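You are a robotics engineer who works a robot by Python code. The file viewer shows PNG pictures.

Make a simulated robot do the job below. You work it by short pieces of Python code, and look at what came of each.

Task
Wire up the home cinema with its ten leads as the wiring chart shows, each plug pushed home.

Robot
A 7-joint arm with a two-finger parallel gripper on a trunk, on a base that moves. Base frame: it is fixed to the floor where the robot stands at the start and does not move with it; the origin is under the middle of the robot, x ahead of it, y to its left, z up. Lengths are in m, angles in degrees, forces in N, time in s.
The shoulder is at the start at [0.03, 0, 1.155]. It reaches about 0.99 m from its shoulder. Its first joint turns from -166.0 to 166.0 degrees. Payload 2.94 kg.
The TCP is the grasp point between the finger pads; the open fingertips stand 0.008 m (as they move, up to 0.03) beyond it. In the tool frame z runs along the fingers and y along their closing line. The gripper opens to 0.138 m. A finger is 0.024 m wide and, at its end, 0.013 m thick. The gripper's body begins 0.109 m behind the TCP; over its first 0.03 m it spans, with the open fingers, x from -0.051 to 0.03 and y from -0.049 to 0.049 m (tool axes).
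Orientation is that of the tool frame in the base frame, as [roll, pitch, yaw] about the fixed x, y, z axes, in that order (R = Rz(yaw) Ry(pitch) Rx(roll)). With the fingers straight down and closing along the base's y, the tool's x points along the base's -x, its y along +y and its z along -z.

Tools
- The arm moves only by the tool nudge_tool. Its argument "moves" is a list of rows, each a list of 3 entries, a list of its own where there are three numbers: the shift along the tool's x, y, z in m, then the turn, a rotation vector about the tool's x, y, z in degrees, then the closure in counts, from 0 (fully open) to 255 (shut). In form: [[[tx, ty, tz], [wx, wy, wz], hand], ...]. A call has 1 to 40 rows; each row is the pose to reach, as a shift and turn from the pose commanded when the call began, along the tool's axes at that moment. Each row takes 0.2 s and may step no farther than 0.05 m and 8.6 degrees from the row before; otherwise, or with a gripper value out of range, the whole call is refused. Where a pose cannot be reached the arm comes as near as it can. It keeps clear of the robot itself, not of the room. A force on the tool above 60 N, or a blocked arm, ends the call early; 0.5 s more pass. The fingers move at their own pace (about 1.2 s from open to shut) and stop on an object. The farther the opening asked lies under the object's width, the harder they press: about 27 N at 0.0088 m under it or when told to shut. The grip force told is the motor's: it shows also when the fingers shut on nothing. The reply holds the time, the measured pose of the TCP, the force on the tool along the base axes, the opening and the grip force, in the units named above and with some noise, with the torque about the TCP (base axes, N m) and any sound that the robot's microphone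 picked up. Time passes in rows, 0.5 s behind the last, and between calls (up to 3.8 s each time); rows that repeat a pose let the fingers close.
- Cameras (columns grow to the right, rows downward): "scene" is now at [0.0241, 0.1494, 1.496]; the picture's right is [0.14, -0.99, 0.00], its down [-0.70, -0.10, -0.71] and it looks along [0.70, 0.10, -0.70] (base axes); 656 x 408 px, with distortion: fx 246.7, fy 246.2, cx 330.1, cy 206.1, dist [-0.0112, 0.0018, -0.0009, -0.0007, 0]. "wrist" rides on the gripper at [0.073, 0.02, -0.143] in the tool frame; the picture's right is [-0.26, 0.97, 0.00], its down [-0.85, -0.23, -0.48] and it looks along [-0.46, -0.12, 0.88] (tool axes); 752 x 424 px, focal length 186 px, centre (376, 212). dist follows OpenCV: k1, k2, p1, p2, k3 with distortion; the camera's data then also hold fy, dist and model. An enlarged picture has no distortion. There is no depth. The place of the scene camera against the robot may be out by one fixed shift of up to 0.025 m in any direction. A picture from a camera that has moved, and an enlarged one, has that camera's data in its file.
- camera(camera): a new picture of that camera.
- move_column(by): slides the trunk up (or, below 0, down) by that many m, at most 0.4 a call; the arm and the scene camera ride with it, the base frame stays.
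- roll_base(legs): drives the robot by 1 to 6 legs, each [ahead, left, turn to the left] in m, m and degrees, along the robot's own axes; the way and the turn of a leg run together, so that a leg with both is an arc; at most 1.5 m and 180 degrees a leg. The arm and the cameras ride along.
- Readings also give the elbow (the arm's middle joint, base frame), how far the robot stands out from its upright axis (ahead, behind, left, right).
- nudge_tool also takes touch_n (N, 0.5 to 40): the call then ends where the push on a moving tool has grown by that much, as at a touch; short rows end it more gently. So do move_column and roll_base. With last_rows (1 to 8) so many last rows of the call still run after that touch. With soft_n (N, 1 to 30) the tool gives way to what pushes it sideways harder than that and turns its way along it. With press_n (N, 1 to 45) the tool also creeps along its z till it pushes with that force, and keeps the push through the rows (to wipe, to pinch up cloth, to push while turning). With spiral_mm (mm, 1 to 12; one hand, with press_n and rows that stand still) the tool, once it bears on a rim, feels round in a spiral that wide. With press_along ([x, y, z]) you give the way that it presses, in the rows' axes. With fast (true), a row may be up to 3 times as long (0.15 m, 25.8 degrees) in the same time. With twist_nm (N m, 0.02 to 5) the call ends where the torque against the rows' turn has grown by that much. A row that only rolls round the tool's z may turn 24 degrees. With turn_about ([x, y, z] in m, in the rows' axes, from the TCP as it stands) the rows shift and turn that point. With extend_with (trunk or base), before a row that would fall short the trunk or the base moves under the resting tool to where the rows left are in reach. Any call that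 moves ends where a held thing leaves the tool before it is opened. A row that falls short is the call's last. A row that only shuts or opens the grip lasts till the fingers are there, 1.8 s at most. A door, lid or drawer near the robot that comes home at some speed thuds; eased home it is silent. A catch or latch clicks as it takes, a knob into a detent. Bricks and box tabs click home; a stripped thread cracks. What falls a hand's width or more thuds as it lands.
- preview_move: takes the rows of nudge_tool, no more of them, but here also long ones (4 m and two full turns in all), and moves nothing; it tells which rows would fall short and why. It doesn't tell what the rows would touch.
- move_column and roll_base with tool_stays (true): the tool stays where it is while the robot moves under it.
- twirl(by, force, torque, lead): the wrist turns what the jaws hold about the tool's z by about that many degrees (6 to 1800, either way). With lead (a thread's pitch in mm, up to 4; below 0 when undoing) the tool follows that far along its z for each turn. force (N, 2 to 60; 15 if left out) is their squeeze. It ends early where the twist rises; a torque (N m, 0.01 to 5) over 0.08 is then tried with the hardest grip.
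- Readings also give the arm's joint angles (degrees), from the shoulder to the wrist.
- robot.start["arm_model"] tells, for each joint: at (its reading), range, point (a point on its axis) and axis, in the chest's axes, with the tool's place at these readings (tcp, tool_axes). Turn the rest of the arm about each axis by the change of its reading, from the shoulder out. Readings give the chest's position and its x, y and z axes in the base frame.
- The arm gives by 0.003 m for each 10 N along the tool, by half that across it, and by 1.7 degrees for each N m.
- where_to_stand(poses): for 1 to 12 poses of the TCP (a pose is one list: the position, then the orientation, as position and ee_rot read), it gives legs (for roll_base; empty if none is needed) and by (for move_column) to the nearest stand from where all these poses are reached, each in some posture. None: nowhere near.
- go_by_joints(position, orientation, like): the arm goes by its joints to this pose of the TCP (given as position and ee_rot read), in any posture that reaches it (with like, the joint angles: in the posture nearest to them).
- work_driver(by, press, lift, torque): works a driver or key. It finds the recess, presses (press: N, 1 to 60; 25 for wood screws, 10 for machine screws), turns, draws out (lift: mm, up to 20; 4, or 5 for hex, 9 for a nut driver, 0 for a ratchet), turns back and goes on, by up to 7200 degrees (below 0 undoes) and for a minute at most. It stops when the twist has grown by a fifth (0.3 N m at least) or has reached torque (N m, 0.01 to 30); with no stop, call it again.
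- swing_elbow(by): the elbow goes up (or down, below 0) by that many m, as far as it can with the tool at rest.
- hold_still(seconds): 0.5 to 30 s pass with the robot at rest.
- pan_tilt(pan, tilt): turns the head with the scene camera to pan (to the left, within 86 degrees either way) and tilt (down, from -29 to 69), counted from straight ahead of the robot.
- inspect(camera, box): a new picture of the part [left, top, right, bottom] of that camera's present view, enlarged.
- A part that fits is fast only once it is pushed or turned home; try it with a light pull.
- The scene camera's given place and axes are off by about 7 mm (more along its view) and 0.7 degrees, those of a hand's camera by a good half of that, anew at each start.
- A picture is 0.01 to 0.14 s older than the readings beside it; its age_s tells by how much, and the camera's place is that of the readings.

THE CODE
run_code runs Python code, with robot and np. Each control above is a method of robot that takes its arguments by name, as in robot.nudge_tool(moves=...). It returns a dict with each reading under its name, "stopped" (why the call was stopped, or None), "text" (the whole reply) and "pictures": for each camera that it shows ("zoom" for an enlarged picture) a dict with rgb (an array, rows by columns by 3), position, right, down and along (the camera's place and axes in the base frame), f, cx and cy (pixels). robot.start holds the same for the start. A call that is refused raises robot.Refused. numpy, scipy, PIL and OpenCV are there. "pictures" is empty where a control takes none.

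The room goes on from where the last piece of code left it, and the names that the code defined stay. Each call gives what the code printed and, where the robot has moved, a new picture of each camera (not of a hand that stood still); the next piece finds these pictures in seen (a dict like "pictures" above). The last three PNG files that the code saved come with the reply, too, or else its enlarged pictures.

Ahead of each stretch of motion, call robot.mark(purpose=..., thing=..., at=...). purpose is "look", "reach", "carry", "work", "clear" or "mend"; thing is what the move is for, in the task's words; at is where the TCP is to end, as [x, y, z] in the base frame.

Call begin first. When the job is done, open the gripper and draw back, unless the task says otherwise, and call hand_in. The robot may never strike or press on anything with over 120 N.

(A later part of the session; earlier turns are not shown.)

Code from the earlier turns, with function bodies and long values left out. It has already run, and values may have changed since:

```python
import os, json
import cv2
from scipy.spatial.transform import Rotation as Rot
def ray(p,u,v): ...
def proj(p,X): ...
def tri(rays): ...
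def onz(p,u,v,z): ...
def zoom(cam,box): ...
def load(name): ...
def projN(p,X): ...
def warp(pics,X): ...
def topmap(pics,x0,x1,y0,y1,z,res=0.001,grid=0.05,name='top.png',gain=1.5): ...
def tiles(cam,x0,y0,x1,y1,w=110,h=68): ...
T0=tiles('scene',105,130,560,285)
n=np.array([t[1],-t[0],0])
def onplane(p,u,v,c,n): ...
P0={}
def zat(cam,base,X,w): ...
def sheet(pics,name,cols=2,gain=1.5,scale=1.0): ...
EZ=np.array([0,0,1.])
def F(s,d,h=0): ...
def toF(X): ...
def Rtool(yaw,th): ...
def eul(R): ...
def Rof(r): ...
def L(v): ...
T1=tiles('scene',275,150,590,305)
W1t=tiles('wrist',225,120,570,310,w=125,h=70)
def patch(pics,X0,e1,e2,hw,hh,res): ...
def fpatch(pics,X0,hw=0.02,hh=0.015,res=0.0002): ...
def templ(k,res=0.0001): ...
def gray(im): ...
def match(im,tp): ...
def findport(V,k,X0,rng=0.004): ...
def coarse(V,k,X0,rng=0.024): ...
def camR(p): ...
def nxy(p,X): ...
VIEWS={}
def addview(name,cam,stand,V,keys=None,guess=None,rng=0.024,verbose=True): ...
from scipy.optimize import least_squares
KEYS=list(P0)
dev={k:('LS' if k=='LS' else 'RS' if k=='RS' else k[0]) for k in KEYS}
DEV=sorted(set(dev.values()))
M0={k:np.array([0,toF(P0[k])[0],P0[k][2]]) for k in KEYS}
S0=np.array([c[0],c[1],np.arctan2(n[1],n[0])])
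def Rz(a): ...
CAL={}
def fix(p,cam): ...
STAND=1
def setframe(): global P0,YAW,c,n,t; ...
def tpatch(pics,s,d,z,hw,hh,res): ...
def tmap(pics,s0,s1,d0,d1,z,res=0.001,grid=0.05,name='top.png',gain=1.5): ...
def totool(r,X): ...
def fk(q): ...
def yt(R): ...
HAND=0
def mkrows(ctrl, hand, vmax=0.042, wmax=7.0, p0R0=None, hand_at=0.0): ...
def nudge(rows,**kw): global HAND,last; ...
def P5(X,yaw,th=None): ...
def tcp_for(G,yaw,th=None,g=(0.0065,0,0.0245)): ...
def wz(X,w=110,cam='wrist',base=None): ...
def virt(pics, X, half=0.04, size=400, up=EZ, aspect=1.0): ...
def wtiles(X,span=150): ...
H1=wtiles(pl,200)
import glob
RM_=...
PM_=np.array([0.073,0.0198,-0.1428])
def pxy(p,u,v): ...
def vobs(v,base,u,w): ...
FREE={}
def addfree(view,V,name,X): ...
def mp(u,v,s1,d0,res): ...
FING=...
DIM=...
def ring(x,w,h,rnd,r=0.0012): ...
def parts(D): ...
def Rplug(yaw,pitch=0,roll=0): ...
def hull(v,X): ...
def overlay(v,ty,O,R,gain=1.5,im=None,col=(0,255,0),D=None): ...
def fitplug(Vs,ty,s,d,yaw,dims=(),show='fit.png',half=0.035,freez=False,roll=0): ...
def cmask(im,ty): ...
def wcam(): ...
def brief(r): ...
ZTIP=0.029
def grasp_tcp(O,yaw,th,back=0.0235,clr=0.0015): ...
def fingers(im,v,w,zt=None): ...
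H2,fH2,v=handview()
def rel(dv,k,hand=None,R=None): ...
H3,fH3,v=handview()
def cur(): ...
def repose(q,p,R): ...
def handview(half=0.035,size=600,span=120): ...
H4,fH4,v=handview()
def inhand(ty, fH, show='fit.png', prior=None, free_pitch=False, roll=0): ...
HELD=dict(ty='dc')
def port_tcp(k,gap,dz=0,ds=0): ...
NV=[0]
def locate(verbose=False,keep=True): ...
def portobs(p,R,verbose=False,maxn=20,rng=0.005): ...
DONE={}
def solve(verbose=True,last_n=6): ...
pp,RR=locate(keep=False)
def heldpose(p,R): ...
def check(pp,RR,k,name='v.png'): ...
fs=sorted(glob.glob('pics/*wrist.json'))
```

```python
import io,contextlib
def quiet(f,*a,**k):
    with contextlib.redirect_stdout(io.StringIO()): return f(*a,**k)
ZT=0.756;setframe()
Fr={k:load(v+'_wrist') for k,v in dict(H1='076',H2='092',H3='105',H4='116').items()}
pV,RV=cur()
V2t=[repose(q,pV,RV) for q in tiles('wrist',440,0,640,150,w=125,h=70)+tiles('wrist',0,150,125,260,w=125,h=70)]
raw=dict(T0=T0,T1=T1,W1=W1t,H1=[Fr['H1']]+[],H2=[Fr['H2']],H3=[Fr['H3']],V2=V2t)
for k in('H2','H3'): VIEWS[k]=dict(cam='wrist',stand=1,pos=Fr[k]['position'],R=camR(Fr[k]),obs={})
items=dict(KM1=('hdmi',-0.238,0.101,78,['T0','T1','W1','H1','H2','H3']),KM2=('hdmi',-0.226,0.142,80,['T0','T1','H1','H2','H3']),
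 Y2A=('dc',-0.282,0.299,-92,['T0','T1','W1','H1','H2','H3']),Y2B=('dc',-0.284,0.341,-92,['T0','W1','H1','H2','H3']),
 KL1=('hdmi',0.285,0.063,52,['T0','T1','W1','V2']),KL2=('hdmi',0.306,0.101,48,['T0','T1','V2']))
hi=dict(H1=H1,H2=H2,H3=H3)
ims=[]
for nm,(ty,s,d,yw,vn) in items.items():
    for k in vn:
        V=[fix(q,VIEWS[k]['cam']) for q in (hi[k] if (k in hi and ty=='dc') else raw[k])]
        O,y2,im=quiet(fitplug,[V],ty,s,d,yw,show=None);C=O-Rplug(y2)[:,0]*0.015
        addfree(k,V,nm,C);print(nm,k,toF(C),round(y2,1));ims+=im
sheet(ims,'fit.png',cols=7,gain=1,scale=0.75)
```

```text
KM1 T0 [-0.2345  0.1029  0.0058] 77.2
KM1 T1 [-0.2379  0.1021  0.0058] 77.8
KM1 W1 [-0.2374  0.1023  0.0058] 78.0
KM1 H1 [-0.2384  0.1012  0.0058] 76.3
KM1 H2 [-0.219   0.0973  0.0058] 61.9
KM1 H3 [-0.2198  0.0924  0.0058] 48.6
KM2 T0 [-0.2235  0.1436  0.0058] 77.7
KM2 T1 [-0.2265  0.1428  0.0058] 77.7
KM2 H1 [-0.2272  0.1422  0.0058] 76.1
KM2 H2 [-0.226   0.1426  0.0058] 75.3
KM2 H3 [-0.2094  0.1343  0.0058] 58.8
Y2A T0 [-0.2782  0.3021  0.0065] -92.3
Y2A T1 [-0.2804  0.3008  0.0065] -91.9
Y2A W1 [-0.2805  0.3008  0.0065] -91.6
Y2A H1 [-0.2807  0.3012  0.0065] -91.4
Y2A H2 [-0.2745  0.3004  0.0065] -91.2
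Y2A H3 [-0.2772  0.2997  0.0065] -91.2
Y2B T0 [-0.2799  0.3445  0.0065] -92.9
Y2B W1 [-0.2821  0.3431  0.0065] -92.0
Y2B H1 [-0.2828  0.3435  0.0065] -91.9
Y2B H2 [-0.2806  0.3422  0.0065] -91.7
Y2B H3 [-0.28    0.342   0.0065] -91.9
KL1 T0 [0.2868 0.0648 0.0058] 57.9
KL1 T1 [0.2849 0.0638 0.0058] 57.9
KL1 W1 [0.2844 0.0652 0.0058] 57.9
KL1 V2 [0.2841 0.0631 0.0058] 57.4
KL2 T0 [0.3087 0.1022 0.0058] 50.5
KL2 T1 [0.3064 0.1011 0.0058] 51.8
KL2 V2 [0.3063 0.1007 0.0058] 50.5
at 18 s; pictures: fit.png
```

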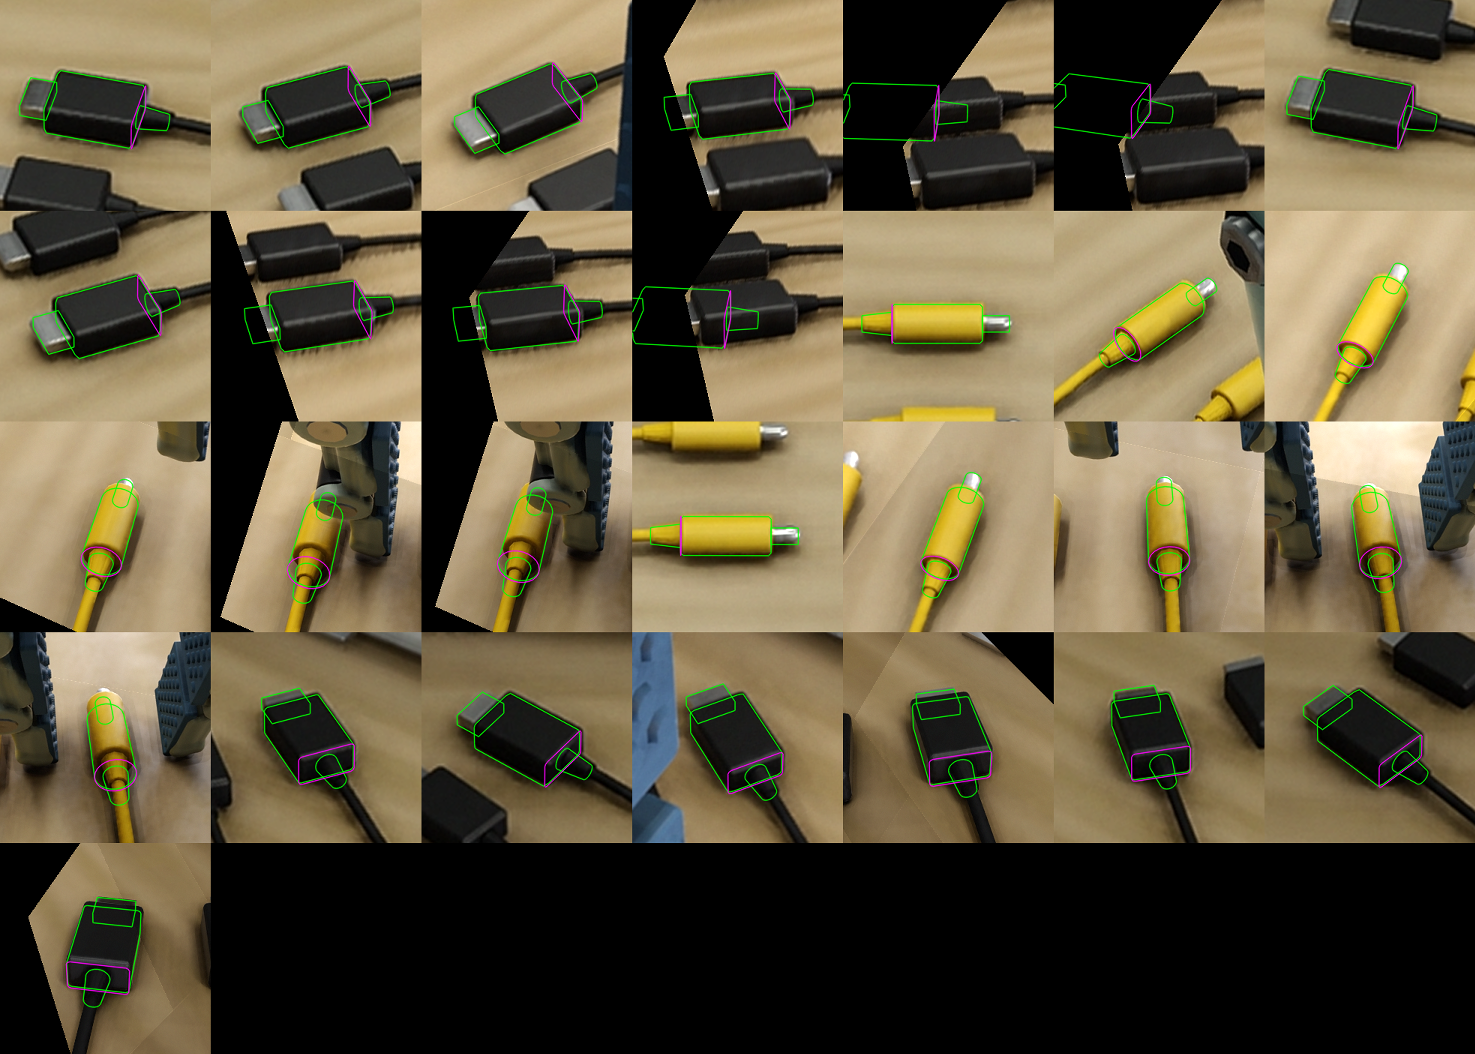

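```python
for k,nm in [('H2','KM1'),('H2','Y2A')]: VIEWS[k]['free'].pop(nm)
VIEWS.pop('H3')
VIEWS['H2']['obs']={}
addview('tmp','wrist',1,[Fr['H2']],keys=['RS']);VIEWS['H2']['obs']=VIEWS.pop('tmp')['obs']
solve();print({k:np.round(FREE[k]+CAL['fr'][k],4).tolist() for k in FREE});print(CAL['D']['H2'],CAL['D']['H1'],CAL['D']['fing'])
# true shift between the last three pictures at the grasp
for a,b in(('H2','H3'),('H3','H4')):
    for box in((560,150,660,215),(300,0,430,100),(590,0,740,90)):
        A=gray(Fr[a]['rgb'][box[1]:box[3],box[0]:box[2]]);B=gray(Fr[b]['rgb'][box[1]:box[3],box[0]:box[2]])
        print(a,b,np.round(cv2.findTransformECC(A,B,np.eye(2,3,dtype=np.float32),cv2.MOTION_TRANSLATION)[1][:,2],2))
```

```text
tmp RS 0.92 0.85 [ 0.3  0.  -2. ] True
cost 23.5 n 389 fing [0.4 0.1 0.2 0.8] [0.2 0.3 0.9 1.3]
wrist [-2.8  3.2  2.3] [-0.03  0.76 -0.08] +- [0.3 0.6 0.8] [0.11 0.07 0.08]
scene [  4.7   2.7 -19.2] [0.61 0.15 0.82] +- [1.3 1.8 1.4] [0.11 0.08 0.07]
stand 0 [0.821  0.5033] 6.83 +- [1.7 1.6]
stand 1 [0.8214 0.5031] 6.84 +- [1.  0.7]
{'LS': (-0.1, 0.7989), 'RS': (-0.3, 0.7989), 'a': (0.0, 0.7986), 'd': (-0.1, 0.8407), 'h': (-0.0, 0.7867), 'm': (0.1, 0.8735), 'p': (0.1, 0.8935), 's': (0.0, 0.9007)} z sd 0.0011
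T1 max err 0.36 [-0.1 -0.  -0. ] [ 0. -0.  0.]
W0 max err 0.09 [-0.5  0.1  0.4] [-0.01  0.03  0.  ]
W1 max err 0.43 [ 0.3  0.2 -0.5] [-0.01  0.01  0.04]
H1 max err 0.35 [ 0.8  0.1 -0.5] [ 0.03 -0.01 -0.03]
V2 max err 0.51 [-0.2 -0.2 -0.4] [ 0.03 -0.01 -0.03]
H2 max err 0.16 [-0.4 -0.1  0.8] [-0.02  0.02  0.03]
{'y2b': [-0.3396, -0.2576, 0.764], 'y2a': [-0.2976, -0.2555, 0.7648], 'rm1': [-0.1361, -0.1677, 0.7661], 'rm2': [-0.1775, -0.162, 0.7659], 'KM1': [-0.1019, -0.2362, 0.7653], 'KM2': [-0.1424, -0.225, 0.7652], 'Y2A': [-0.2986, -0.2797, 0.764], 'Y2B': [-0.3408, -0.2815, 0.7638], 'KL1': [-0.0622, 0.2842, 0.7633], 'KL2': [-0.1002, 0.3054, 0.7643]}
{'RS': np.float64(0.04), 'KM2': np.float64(0.04), 'Y2B': np.float64(0.16)} {'RS': np.float64(0.05), 'y2b': np.float64(0.24), 'y2a': np.float64(0.35), 'KM1': np.float64(0.21), 'KM2': np.float64(0.1), 'Y2A': np.float64(0.24), 'Y2B': np.float64(0.16)} [[-0.26  0.33]
 [ 0.17 -0.31]
 [ 0.15 -0.05]
 [-0.09  0.21]
 [-0.03 -0.15]
 [-0.01  0.05]
 [-0.03  0.07]]
H2 H3 [1.13 0.23]
H2 H3 [1.86 0.5 ]
H2 H3 [ 2.58 -0.16]
H3 H4 [-0.01  0.02]
H3 H4 [-0.13  0.53]
H3 H4 [-0. -0.]
at 18 s; pictures: none, as the robot has not moved
```

```python
ZT=0.758;setframe()
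def heldview(pp,RR,half=0.025,size=500):
    X=pp+RR@np.array([0.003,0,0.029])
    H=[fix(repose(q,pp,RR),'wrist') for q in [wz(X,110)]];return H,virt(H,X,half,size,up=-RR[:,0])
pp,RR=locate(keep=False)
def Otool(fwd,down,th): return Rtool(0,th).T@np.array([fwd,0,-down])
H,v=heldview(pp,RR)
ims=[]
for fwd in(0.028,0.030,0.032):
    HELD['O']=Otool(fwd,0.0278,30.4);HELD['th']=30.4
    ims.append(overlay(v,'dc',*heldpose(pp,RR),gain=2.2))
p4=H4[0]['position']-camR(H4[0])@RM_.T@PM_;R4=camR(H4[0])@RM_.T
v4=virt([fix(q,'wrist') for q in H4],p4+R4@np.array([0.003,0,0.029]),0.025,500,up=-R4[:,0])
sheet(ims+[np.clip(v['rgb']*2.2,0,255),np.clip(v4['rgb']*1.6,0,255)],'v.png',cols=3,gain=1)
```

```text
locate 12 ports, shift sdh [-0.2  0.3 -0.5] rot [-0.03  0.02  0.03] max res 0.21 mm
at 18 s; pictures: v.png
```

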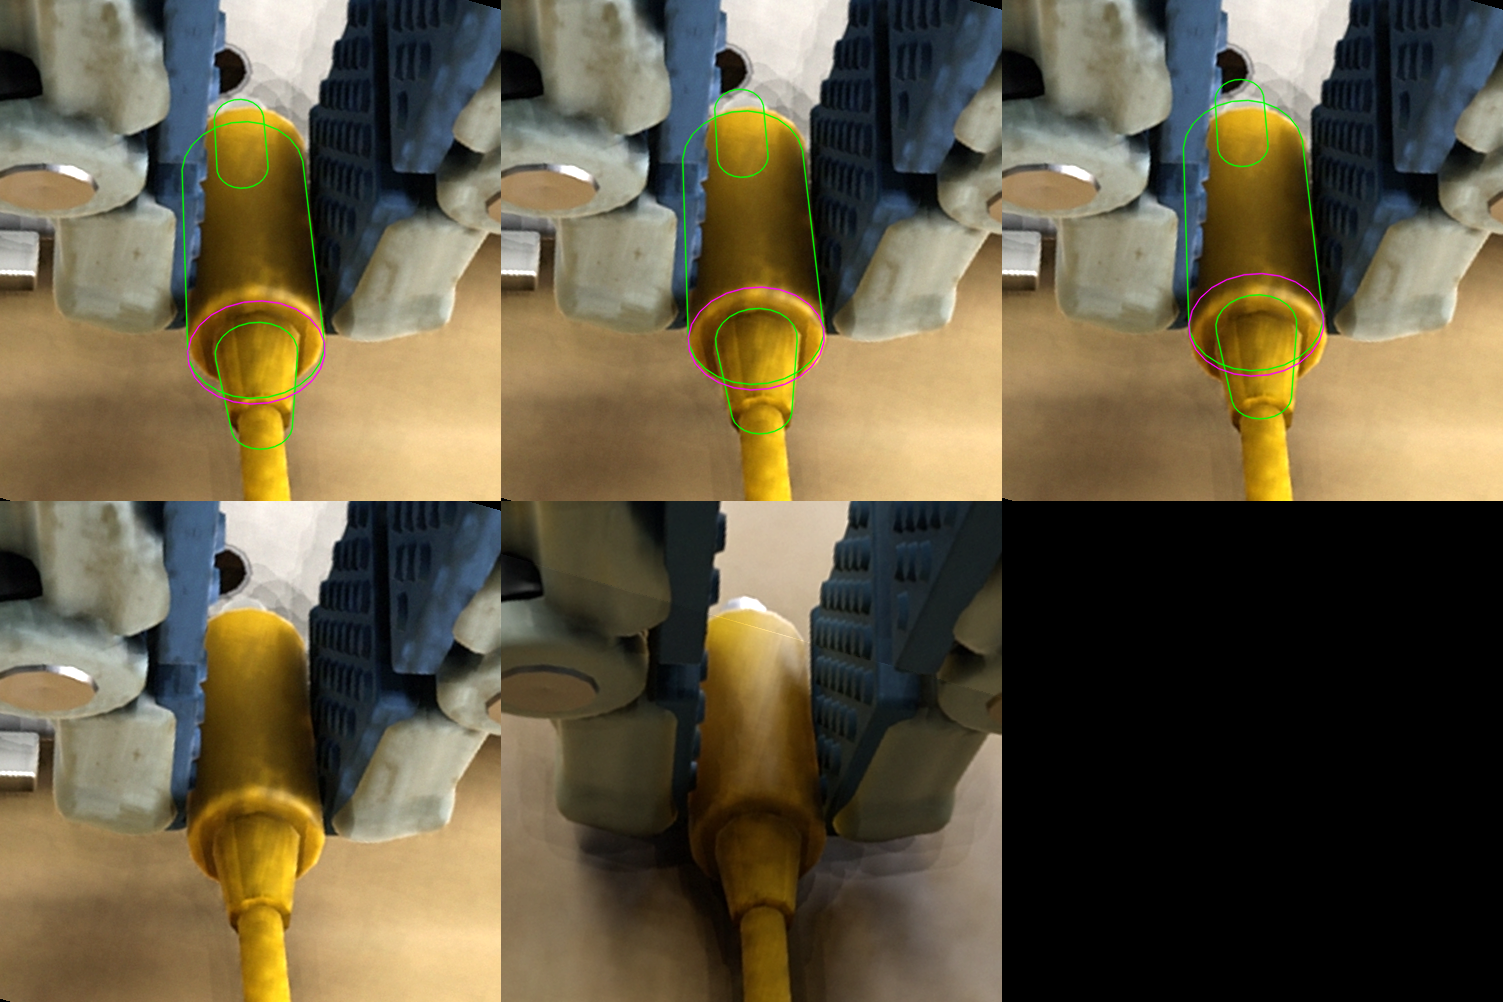

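```python
HELD['O']=Otool(0.030,0.0278,30.4)+np.array([0,-0.0003,0])
def tiperr(k,pp,RR):
    O,Rp=heldpose(pp,RR);tip=O+Rp[:,0]*DIM[HELD['ty']]['tl']
    print('tip-port sdh mm',np.round((toF(tip)-toF(P0[k]))*1000,1),'plug yaw/pitch/roll',np.round(Rot.from_matrix(Rplug(0).T@Rp).as_euler('ZYX',degrees=True)*[1,-1,1],1))
    return toF(tip)-toF(P0[k])
def alignrows(k,pp,RR,gap,nr=4,dz=0,ds=0):
    e=port_tcp(k,gap,dz,ds);Rt=Rtool(YAW,HELD['th']);dv=RR.T@(e-pp);w=Rot.from_matrix(RR.T@Rt).as_rotvec(degrees=True)
    fr=0.5-0.5*np.cos(np.pi*np.arange(1,nr+1)/nr)
    return [[L(dv*f),L(w*f),HAND] for f in fr]
tiperr('hub19',pp,RR)
robot.mark(purpose='carry',thing='yellow lead to POWER HUB: 19 V',at=L(port_tcp('hub19',0.003)))
nudge(alignrows('hub19',pp,RR,0.003))
pp,RR=locate();tiperr('hub19',pp,RR)
H,v=heldview(pp,RR);sheet([overlay(v,'dc',*heldpose(pp,RR),gain=2.0),np.clip(v['rgb']*2.,0,255)],'v.png',gain=1)
```

```text
tip-port sdh mm [-2.2  9.7  1.2] plug yaw/pitch/roll [-0.4 -0.1  0.1]
t 19.0 stop None sdh [0.1539 0.041  0.0575] yaw 0.4 tilt 30.5 roll 0.2 F(in,left,up) [ 0.2 -0.  -0.7] T [0.0, -0.01, -0.01] open 0.0126 grip 26.6 q [-7.9, 62.0, -2.8, 77.6, -8.5, 10.5, 16.1]
locate 12 ports, shift sdh [-1.1  0.4 -0.5] rot [-0.11  0.03 -0.2 ] max res 0.19 mm
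tip-port sdh mm [0.7 2.4 0.5] plug yaw/pitch/roll [0.1 0.  0.1]
at 19 s; pictures: scene, wrist, v.png
```

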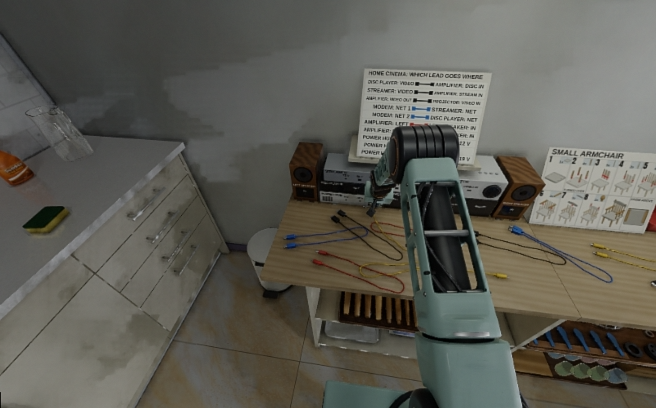

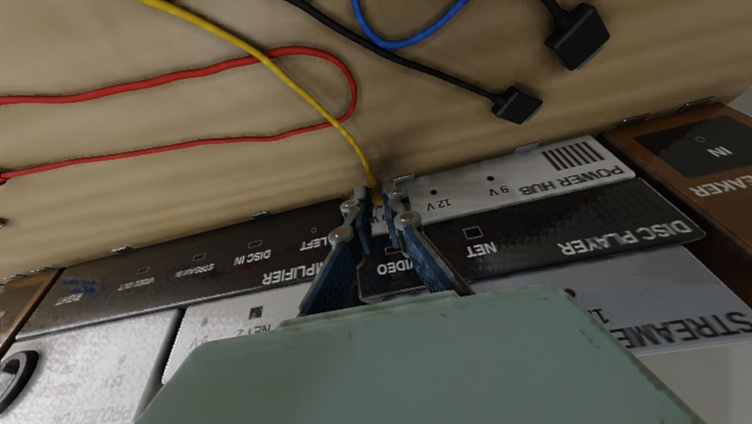

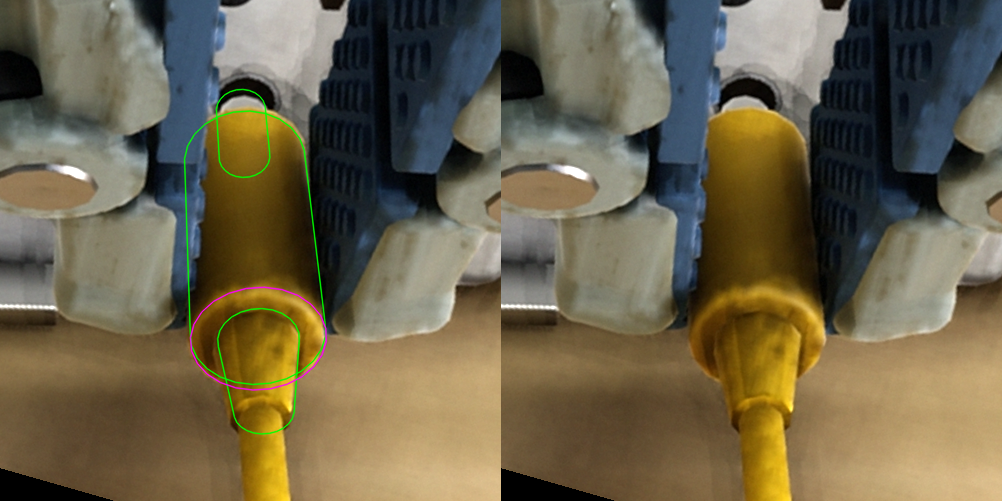

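```python
def press(k,RR,force=14,spiral=3,nr=3):
    robot.mark(purpose='work',thing='push the plug home: '+PN[k],at=L(port_tcp(k,-DIM[HELD['ty']]['tl'])))
    kw=dict(press_n=force,press_along=L(RR.T@n))
    if spiral: kw['spiral_mm']=spiral
    return nudge([[[0,0,0],[0,0,0],HAND]]*nr,**kw)
PN=dict(LS='LEFT SPEAKER: IN',RS='RIGHT SPEAKER: IN',hub9='POWER HUB: 9 V',hub12='POWER HUB: 12 V',hub19='POWER HUB: 19 V',dNET='DISC PLAYER: NET',dVID='DISC PLAYER: VIDEO',s12='STREAMER: 12 V',sNET='STREAMER: NET',sVID='STREAMER: VIDEO',aL='AMPLIFIER: LEFT',aR='AMPLIFIER: RIGHT',aDISC='AMPLIFIER: DISC IN',aSTR='AMPLIFIER: STREAM IN',aOUT='AMPLIFIER: VIDEO OUT',mN1='MODEM: NET 1',mN2='MODEM: NET 2',m9='MODEM: 9 V',p19='PROJECTOR: 19 V',pVID='PROJECTOR: VIDEO IN')
press('hub19',RR)
pp,RR=locate(keep=False);tiperr('hub19',pp,RR)
H,v=heldview(pp,RR);sheet([overlay(v,'dc',*heldpose(pp,RR),gain=2.0),np.clip(v['rgb']*2.,0,255)],'v.png',gain=1)
```

```text
t 22.9 stop stopped in row 3: it sank and bears again, or is held from two sides; the commanded pose is now the measured one sdh [0.1531 0.0251 0.0557] yaw 0.0 tilt 28.1 roll -0.1 F(in,left,up) [-3.4 -0.1  2.4] T [-0.04, 0.1, 0.04] open 0.0126 grip 26.5 q [-6.6, 64.9, -1.2, 70.2, -8.4, 17.2, 14.9]
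  > mean force: [-6.02, -0.96, 0.79]
  > the tool went since the first touch: [0.0069, 0.0007, -0.0011]
  > heard: snap
  > stopped in row 3: it sank and bears again, or is held from two sides; the commanded pose is now the measured one
locate 11 ports, shift sdh [-1.   0.8 -0.7] rot [ 0.02 -0.   -0.1 ] max res 0.25 mm
tip-port sdh mm [ -0.3 -12.   -3. ] plug yaw/pitch/roll [-0.1 -2.3 -0.1]
at 23 s; pictures: scene, wrist, v.png
```

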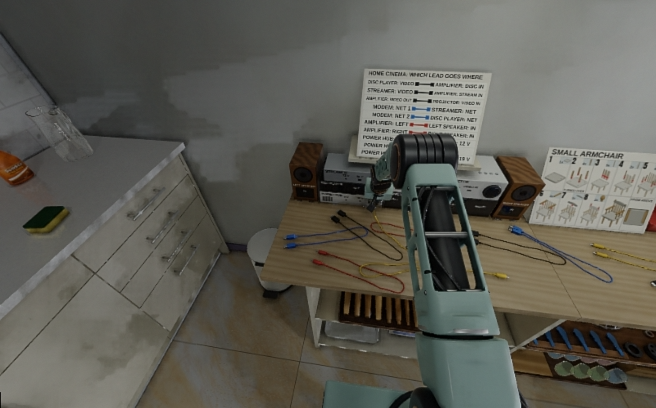

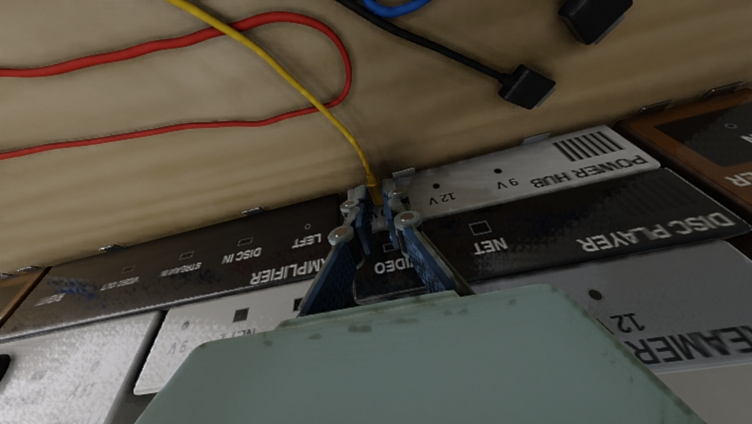

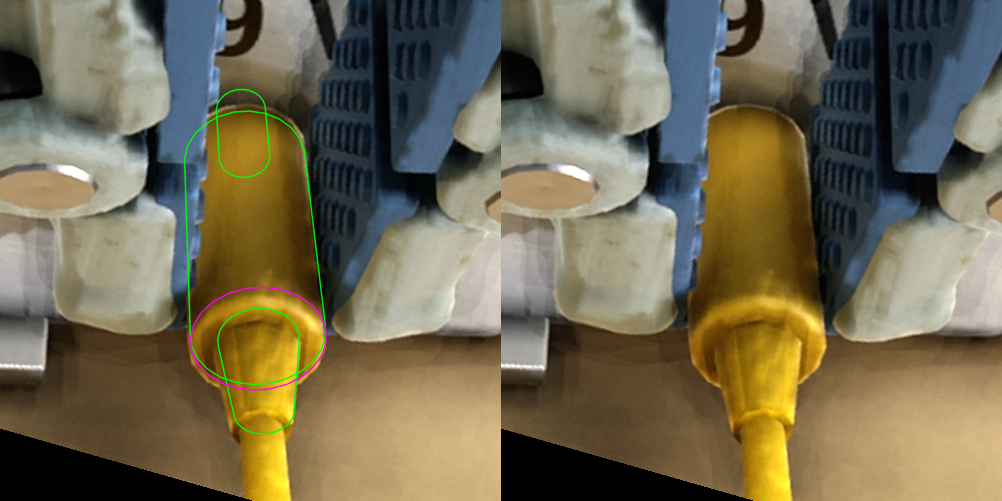

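```python
ims=[overlay(v,'dc',P0['hub19']-n*g_,Rplug(0),gain=2.0) for g_ in(0,0.001,0.002)]
S=[fix(wz(P0['hub19'],60,'scene'),'scene')];vs=virt(S,P0['hub19']-n*0.015,0.04,500)
sheet(ims+[overlay(vs,'dc',P0['hub19'],Rplug(0),gain=1.7)],'v.png',gain=1)
print(Rtool(0,28.1)@(RR.T@(P0['hub19']-pp)))
```

```text
[ 0.0259 -0.     -0.0263]
at 23 s; pictures: v.png
```

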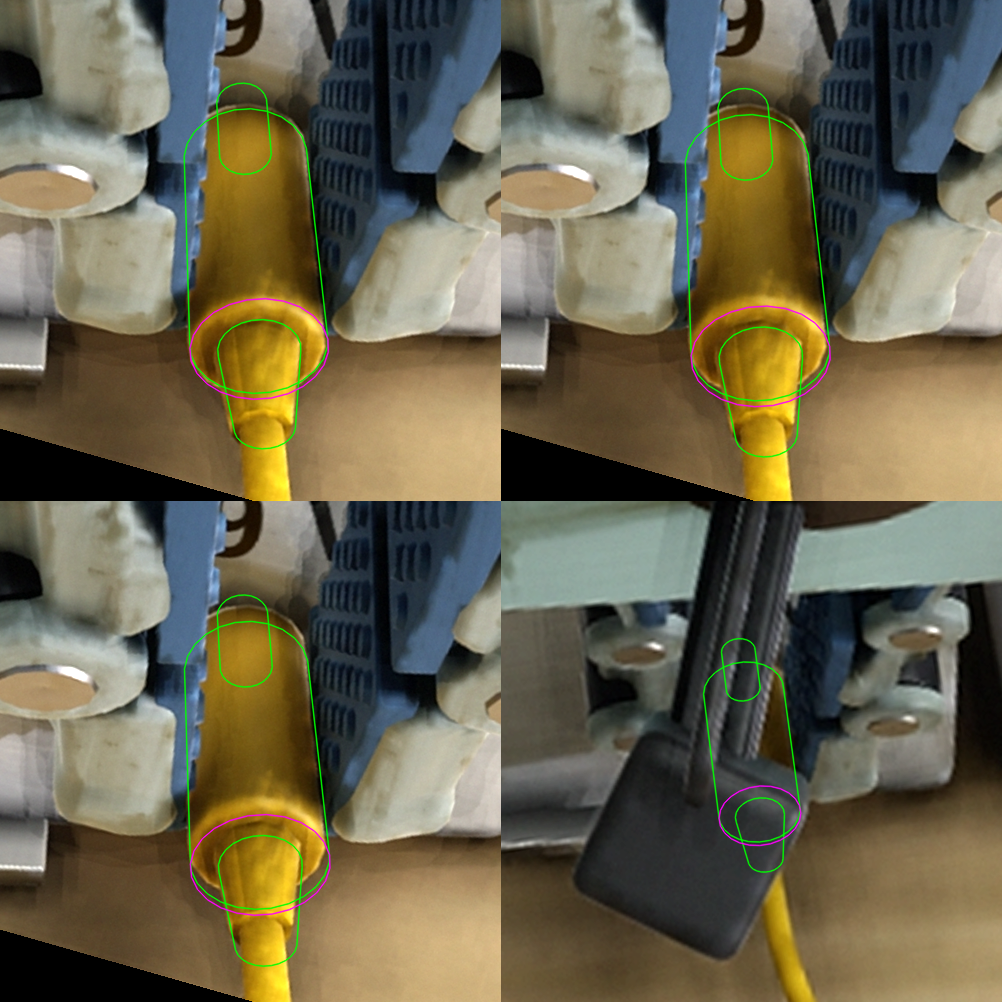

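```python
DONE['hub19']='Y2b'
ZT=0.7597;setframe()
def cnt(w): return int(round(255*(1-w/0.138)))
def grasp_tcp(O,yaw,th,back=0.0245,clr=0.0007):
    R=Rtool(YAW+yaw,th);u=Rplug(yaw)[:,0];A=O-u*back;A[2]=ZT+clr
    return A-R@np.array([0.012,0,ZTIP])
def Ofrom(s,d,yaw,ty): return F(s,d,DIM[ty]['h']/2)+Rplug(yaw)[:,0]*0.015
def release_to(via,e,yaw,th,wrel,wnext,thing,back=0.09,vmax=0.042,**kw):
    p,R=cur();y0,t0=yt(R);y0-=YAW
    h1=cnt(wrel);q1=p-R[:,2]*0.035
    out=mkrows([[P5(q1,y0,t0)],[P5(q1-R[:,2]*back,y0,t0)]+via+[P5(e+EZ*0.07,yaw,th),P5(e,yaw,th)]],cnt(wnext),vmax=vmax)
    for r_ in out[:3]: r_[2]=h1
    rows=[[[0,0,0],[0,0,0],h1]]+out
    pv=robot.preview_move(moves=rows)['text'];print(len(rows),pv)
    if 'every row' not in pv: return False
    robot.mark(purpose='clear',thing=HELD.get('name','lead'),at=L(q1))
    nudge(rows[:1])
    robot.mark(purpose='reach',thing=thing,at=L(e-EZ*0.035))
    nudge(out,**kw);return True
HELD['name']='yellow lead'
O=Ofrom(0.2842,0.0625,57.9,'hdmi');g=grasp_tcp(O,57.9,30)
release_to([],g+EZ*0.035,57.9,30,0.024,0.031,'black lead')
```

```text
14 every row is in reach
t 23.9 stop None sdh [0.1529 0.0251 0.054 ] yaw 0.0 tilt 28.2 roll -0.1 F(in,left,up) [ 0.2  0.9 -0.1] T [-0.01, -0.02, 0.0] open 0.0236 grip 0.0 q [-6.6, 64.8, -1.2, 70.4, -8.4, 17.0, 14.8]
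  > mean force: [-0.28, -0.04, -0.03]
t 26.9 stop None sdh [0.2729 0.0701 0.0675] yaw 57.7 tilt 29.8 roll -0.0 F(in,left,up) [ 0.5 -0.4 -0.6] T [-0.04, 0.01, 0.03] open 0.0308 grip 0.0 q [14.1, 72.5, 39.4, 66.7, -22.0, 31.3, -44.6]
at 27 s; pictures: scene, wrist
```

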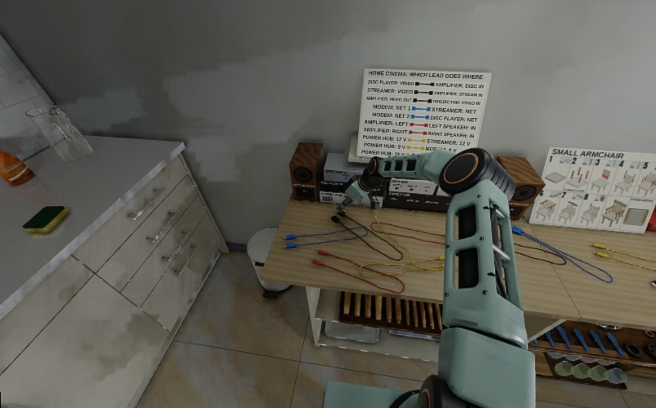

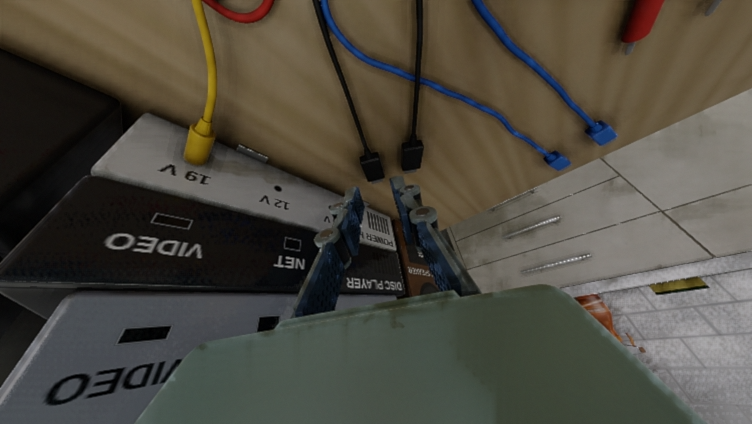

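```python
def wview(X,pp,RR,span=100): return [fix(repose(q,pp,RR),'wrist') for q in wtiles(X,span)]
def smap(s0=-0.55,s1=0.55,d0=-0.02,d1=0.42,name='top.png'):
    base=fix(robot.camera(camera='scene')['pictures']['scene'],'scene')
    uv=np.array([proj(base,F(s,d)) for s in(s0,s1) for d in(d0,d1)])
    T=[fix(q,'scene') for q in tiles('scene',max(uv[:,0].min(),0),max(uv[:,1].min(),0),min(uv[:,0].max(),656),min(uv[:,1].max(),408))]
    tmap(T,s0,s1,d0,d1,ZT+0.005,name=name);return T
pp,RR=locate()
Hh=wview(F(0.2842,0.0625,0.006),pp,RR)
O,yw,ims=fitplug([Hh],'hdmi',0.2842,0.0625,57.9,show=None)
Sk=[fix(wz(O,60,'scene'),'scene')]
_,_,im2=fitplug([Hh,[fix(q,'scene') for q in T1],[fix(q,'wrist') for q in W1t]],'hdmi',0.2842,0.0625,57.9,show=None,freez=True)
vy=virt(wview(P0['hub19'],pp,RR),P0['hub19']-n*0.012,0.03,420)
sheet(ims+im2+[overlay(vy,'dc',P0['hub19'],Rplug(0))],'fit.png',cols=3,gain=1)
T=smap()
```

```text
locate 5 ports, shift sdh [-1.8 -0.1 -1.6] rot [-0.04 -0.01 -0.01] max res 0.09 mm
hdmi centre [0.2824 0.0637 0.0058] yaw 57.6 {}
hdmi centre [0.2833 0.0641 0.0056] yaw 58.0 {}
at 27 s; pictures: fit.png, top.png
```

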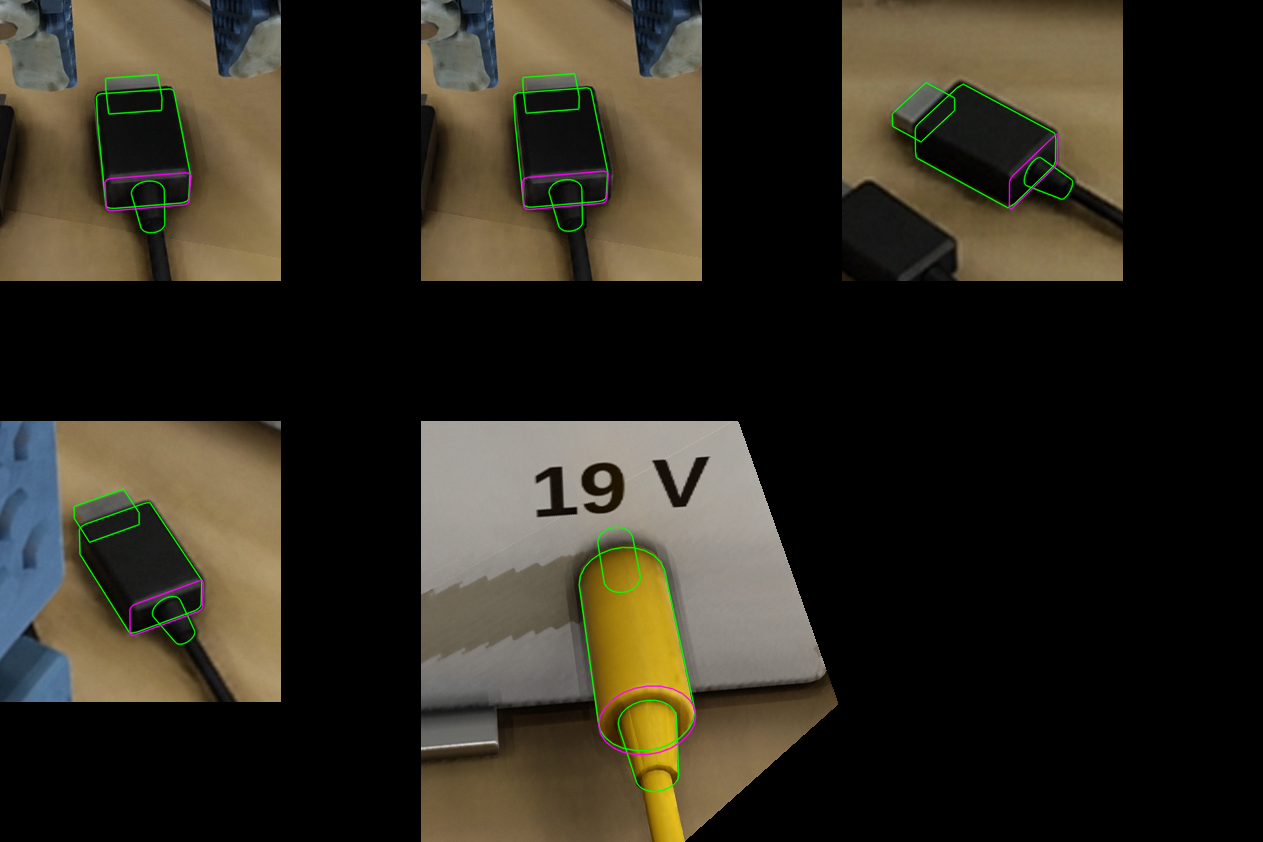

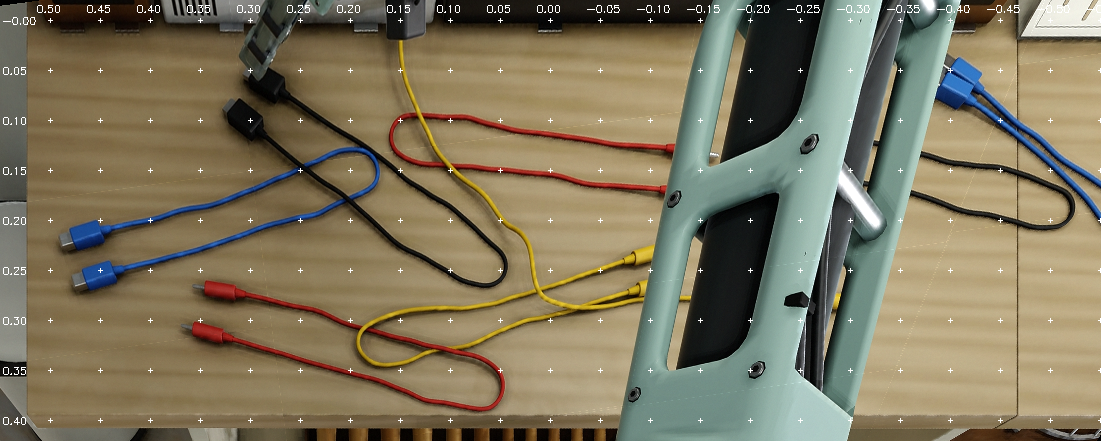

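```python
def descend(O,yw,th,pp,RR,thing,**kw):
    g=grasp_tcp(O,yw,th,**kw)
    robot.mark(purpose='reach',thing=thing,at=L(g))
    nudge(mkrows([P5(g+EZ*0.02,yw,th),P5(g,yw,th)],HAND,vmax=0.012,p0R0=(pp,RR)));return g
def gerr(g,yw,pp,RR):
    e=Rplug(yw).T@(pp-g);A=pp+RR@np.array([0.012,0,ZTIP]);print('grasp err (along,left,up) mm',np.round(e*1000,1),'A over table %.1f'%((A[2]-ZT)*1000));return e
O=Ofrom(0.2830,0.0638,57.8,'hdmi');yw=57.8
g=descend(O,yw,30,pp,RR,'black lead')
pp,RR=locate();e=gerr(g,yw,pp,RR)
H,v=heldview(pp,RR,0.03,600);sheet([overlay(v,'hdmi',O,Rplug(yw),gain=1.6)],'v.png',gain=1,cols=1)
```

```text
t 28.0 stop None sdh [0.2735 0.0718 0.0315] yaw 58.2 tilt 30.2 roll -0.0 F(in,left,up) [-0.4 -0.2 -0.5] T [-0.01, -0.01, 0.01] open 0.0308 grip 0.1 q [13.9, 76.4, 39.2, 65.1, -22.4, 29.3, -46.6]
locate 4 ports, shift sdh [-2.2 -1.2  0.4] rot [ 0.04 -0.01 -0.07] max res 0.05 mm
grasp err (along,left,up) mm [ 0.1 -0.5  0. ] A over table 0.7
at 28 s; pictures: scene, wrist, v.png
```

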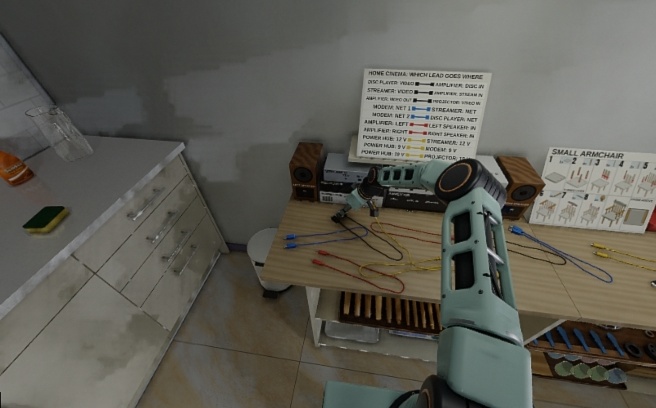

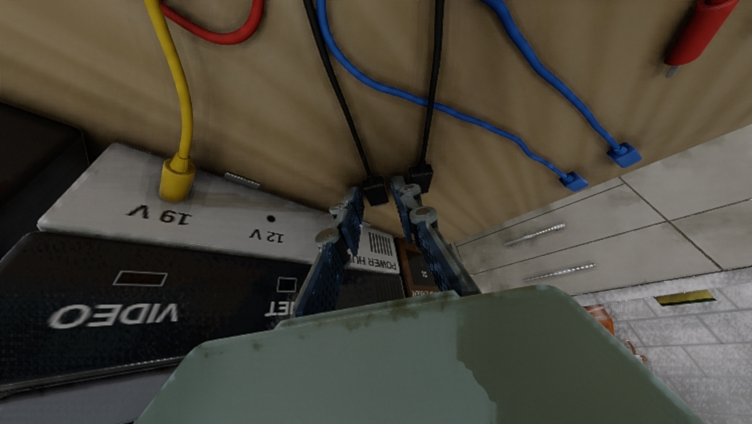

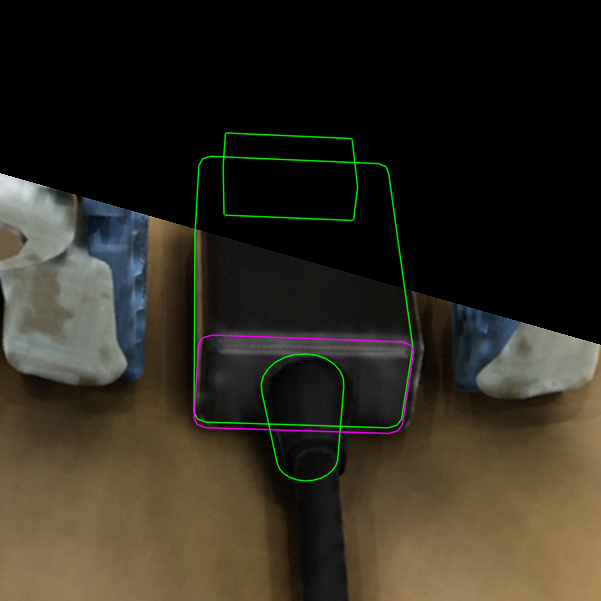

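```python
def wz(X,w=110,cam='wrist',base=None):
    base=base or robot.camera(camera=cam)['pictures'][cam]
    u,v=proj(fix(base,cam),X);H,Wd=base['rgb'].shape[:2];h=w*H/Wd
    u=np.clip(u,w/2,Wd-w/2);v=np.clip(v,h/2,H-h/2)
    return zoom(cam,[u-w/2,v-h/2,u+w/2,v+h/2])
def wtiles(X,span=150):
    u,v=proj(fix(wcam(),'wrist'),X)
    return tiles('wrist',max(u-span/2,0),max(v-span/2,0),min(u+span/2,752),min(v+span/2,424),w=125,h=70)
def heldview(pp,RR,half=0.025,size=500):
    X=pp+RR@np.array([0.003,0,0.029]);u,w=(376,194)
    H=[fix(repose(zoom('wrist',[u-60,w-34,u+60,w+34]),pp,RR),'wrist')];return H,virt(H,X,half,size,up=-RR[:,0])
def shut(ty,O,pp,RR,name,corr=None):
    robot.mark(purpose='reach',thing=name,at=L(pp))
    dv=[0,0,0] if corr is None else L(RR.T@corr)
    nudge(([[dv,[0,0,0],HAND]] if corr is not None else [])+[[dv,[0,0,0],255]])
    p2,R2=locate(keep=False)
    Ot=R2.T@(O-p2);Ot[1]=-0.0003
    HELD.clear();HELD.update(ty=ty,O=Ot,th=yt(R2)[1],name=name)
    print('held fwd/down',Rtool(0,HELD['th'])@Ot,HELD['th'])
    H,v=heldview(p2,R2);HELD['ref']=v['rgb']
    sheet([overlay(v,ty,*heldpose(p2,R2),gain=2.0),np.clip(v['rgb']*2.,0,255)],'v.png',gain=1)
    return p2,R2
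pp,RR=shut('hdmi',O,pp,RR,'black lead')
```

```text
t 28.5 stop None sdh [0.2731 0.0718 0.0316] yaw 58.1 tilt 30.2 roll 0.0 F(in,left,up) [0.  0.4 1.5] T [-0.01, 0.0, 0.0] open 0.0214 grip 26.7 q [13.9, 76.5, 39.2, 65.1, -22.5, 29.2, -46.6]
  > mean force: [-0.37, -0.09, 0.6]
locate 3 ports, shift sdh [-1.8 -0.7 -0.2] rot [-0.02 -0.01 -0.  ] max res 0.05 mm
held fwd/down [ 0.0288 -0.0003 -0.0256] 30.223752626905622
at 29 s; pictures: scene, wrist, v.png
```

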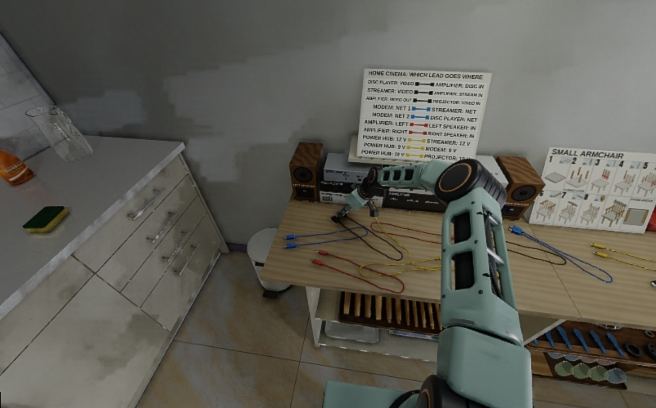

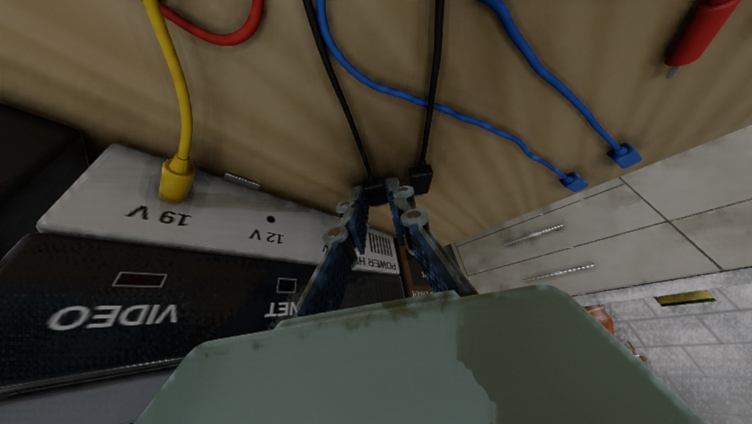

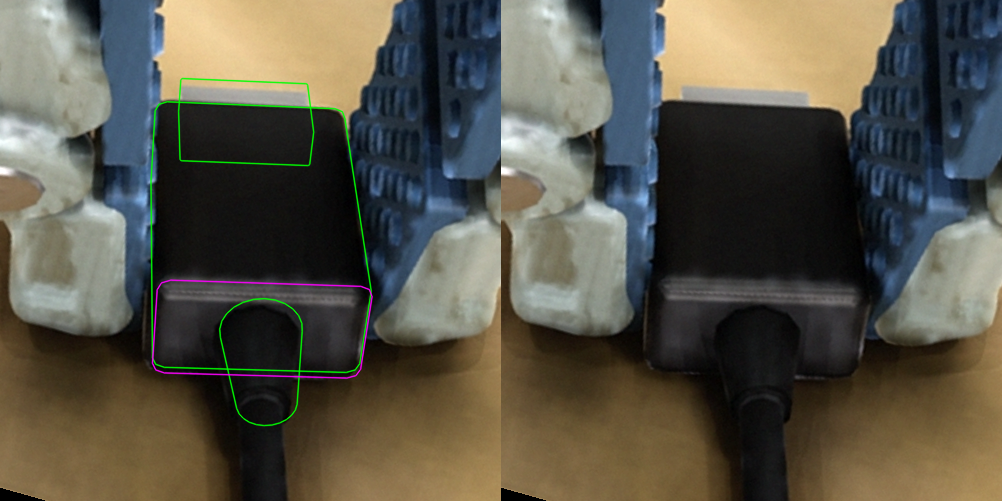

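```python
DIM['hdmi'].update(w=0.021,tl=0.0085);HELD['O'][1]=0.0
def carry(k,via,pp,RR,gap=0.010,lift=0.10,vmax=0.035,run=0.05,up=0.06,**kw):
    e=port_tcp(k,gap);th=HELD['th'];y0=yt(RR)[0]-YAW
    rows=mkrows([P5(pp+EZ*lift,y0,th)]+via+[P5(e-n*(run+0.04)+EZ*up,0,th),P5(e-n*run,0,th),P5(e,0,th)],255,vmax=vmax,p0R0=(pp,RR))
    pv=robot.preview_move(moves=rows)['text'];print(len(rows),pv)
    if 'every row' not in pv: return None
    robot.mark(purpose='carry',thing=HELD['name']+' to '+PN[k],at=L(e))
    nudge(rows,**kw);return look(k)
def look(k,keep=True,gain=2.0):
    pp,RR=locate(keep=keep);tiperr(k,pp,RR);ty=HELD['ty']
    H,v=heldview(pp,RR);im=overlay(v,ty,*heldpose(pp,RR),gain=gain)
    u,vv,_=projN(v,P0[k]+ring(0,DIM[ty]['tw']+0.001,DIM[ty]['th']+0.001,DIM[ty]['rnd'],0.0001)@Rplug(0).T);cv2.polylines(im,[np.round(np.c_[u,vv]*16).astype(np.int32)],True,(0,255,255),1,cv2.LINE_AA,4)
    sheet([im,np.clip(v['rgb']*gain,0,255),np.clip(HELD['ref']*gain,0,255)],'v.png',gain=1,cols=3)
    return pp,RR
pp,RR=carry('aDISC',[P5(F(0.17,0.14,0.14),30,HELD['th'])],pp,RR)
```

```text
15 every row is in reach
t 31.9 stop None sdh [-0.0011  0.0473  0.0647] yaw 0.0 tilt 29.8 roll 0.2 F(in,left,up) [ 0.4  0.7 -0.3] T [-0.01, 0.0, 0.03] open 0.0214 grip 27.2 q [13.5, 60.6, 7.2, 79.1, -4.4, 11.1, -6.5]
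locate 14 ports, shift sdh [-0.6  0.8 -0.8] rot [-0.01 -0.   -0.08] max res 0.11 mm
tip-port sdh mm [ 1.4 10.9 -0.9] plug yaw/pitch/roll [-0.1 -0.4  0.2]
at 32 s; pictures: scene, wrist, v.png
```

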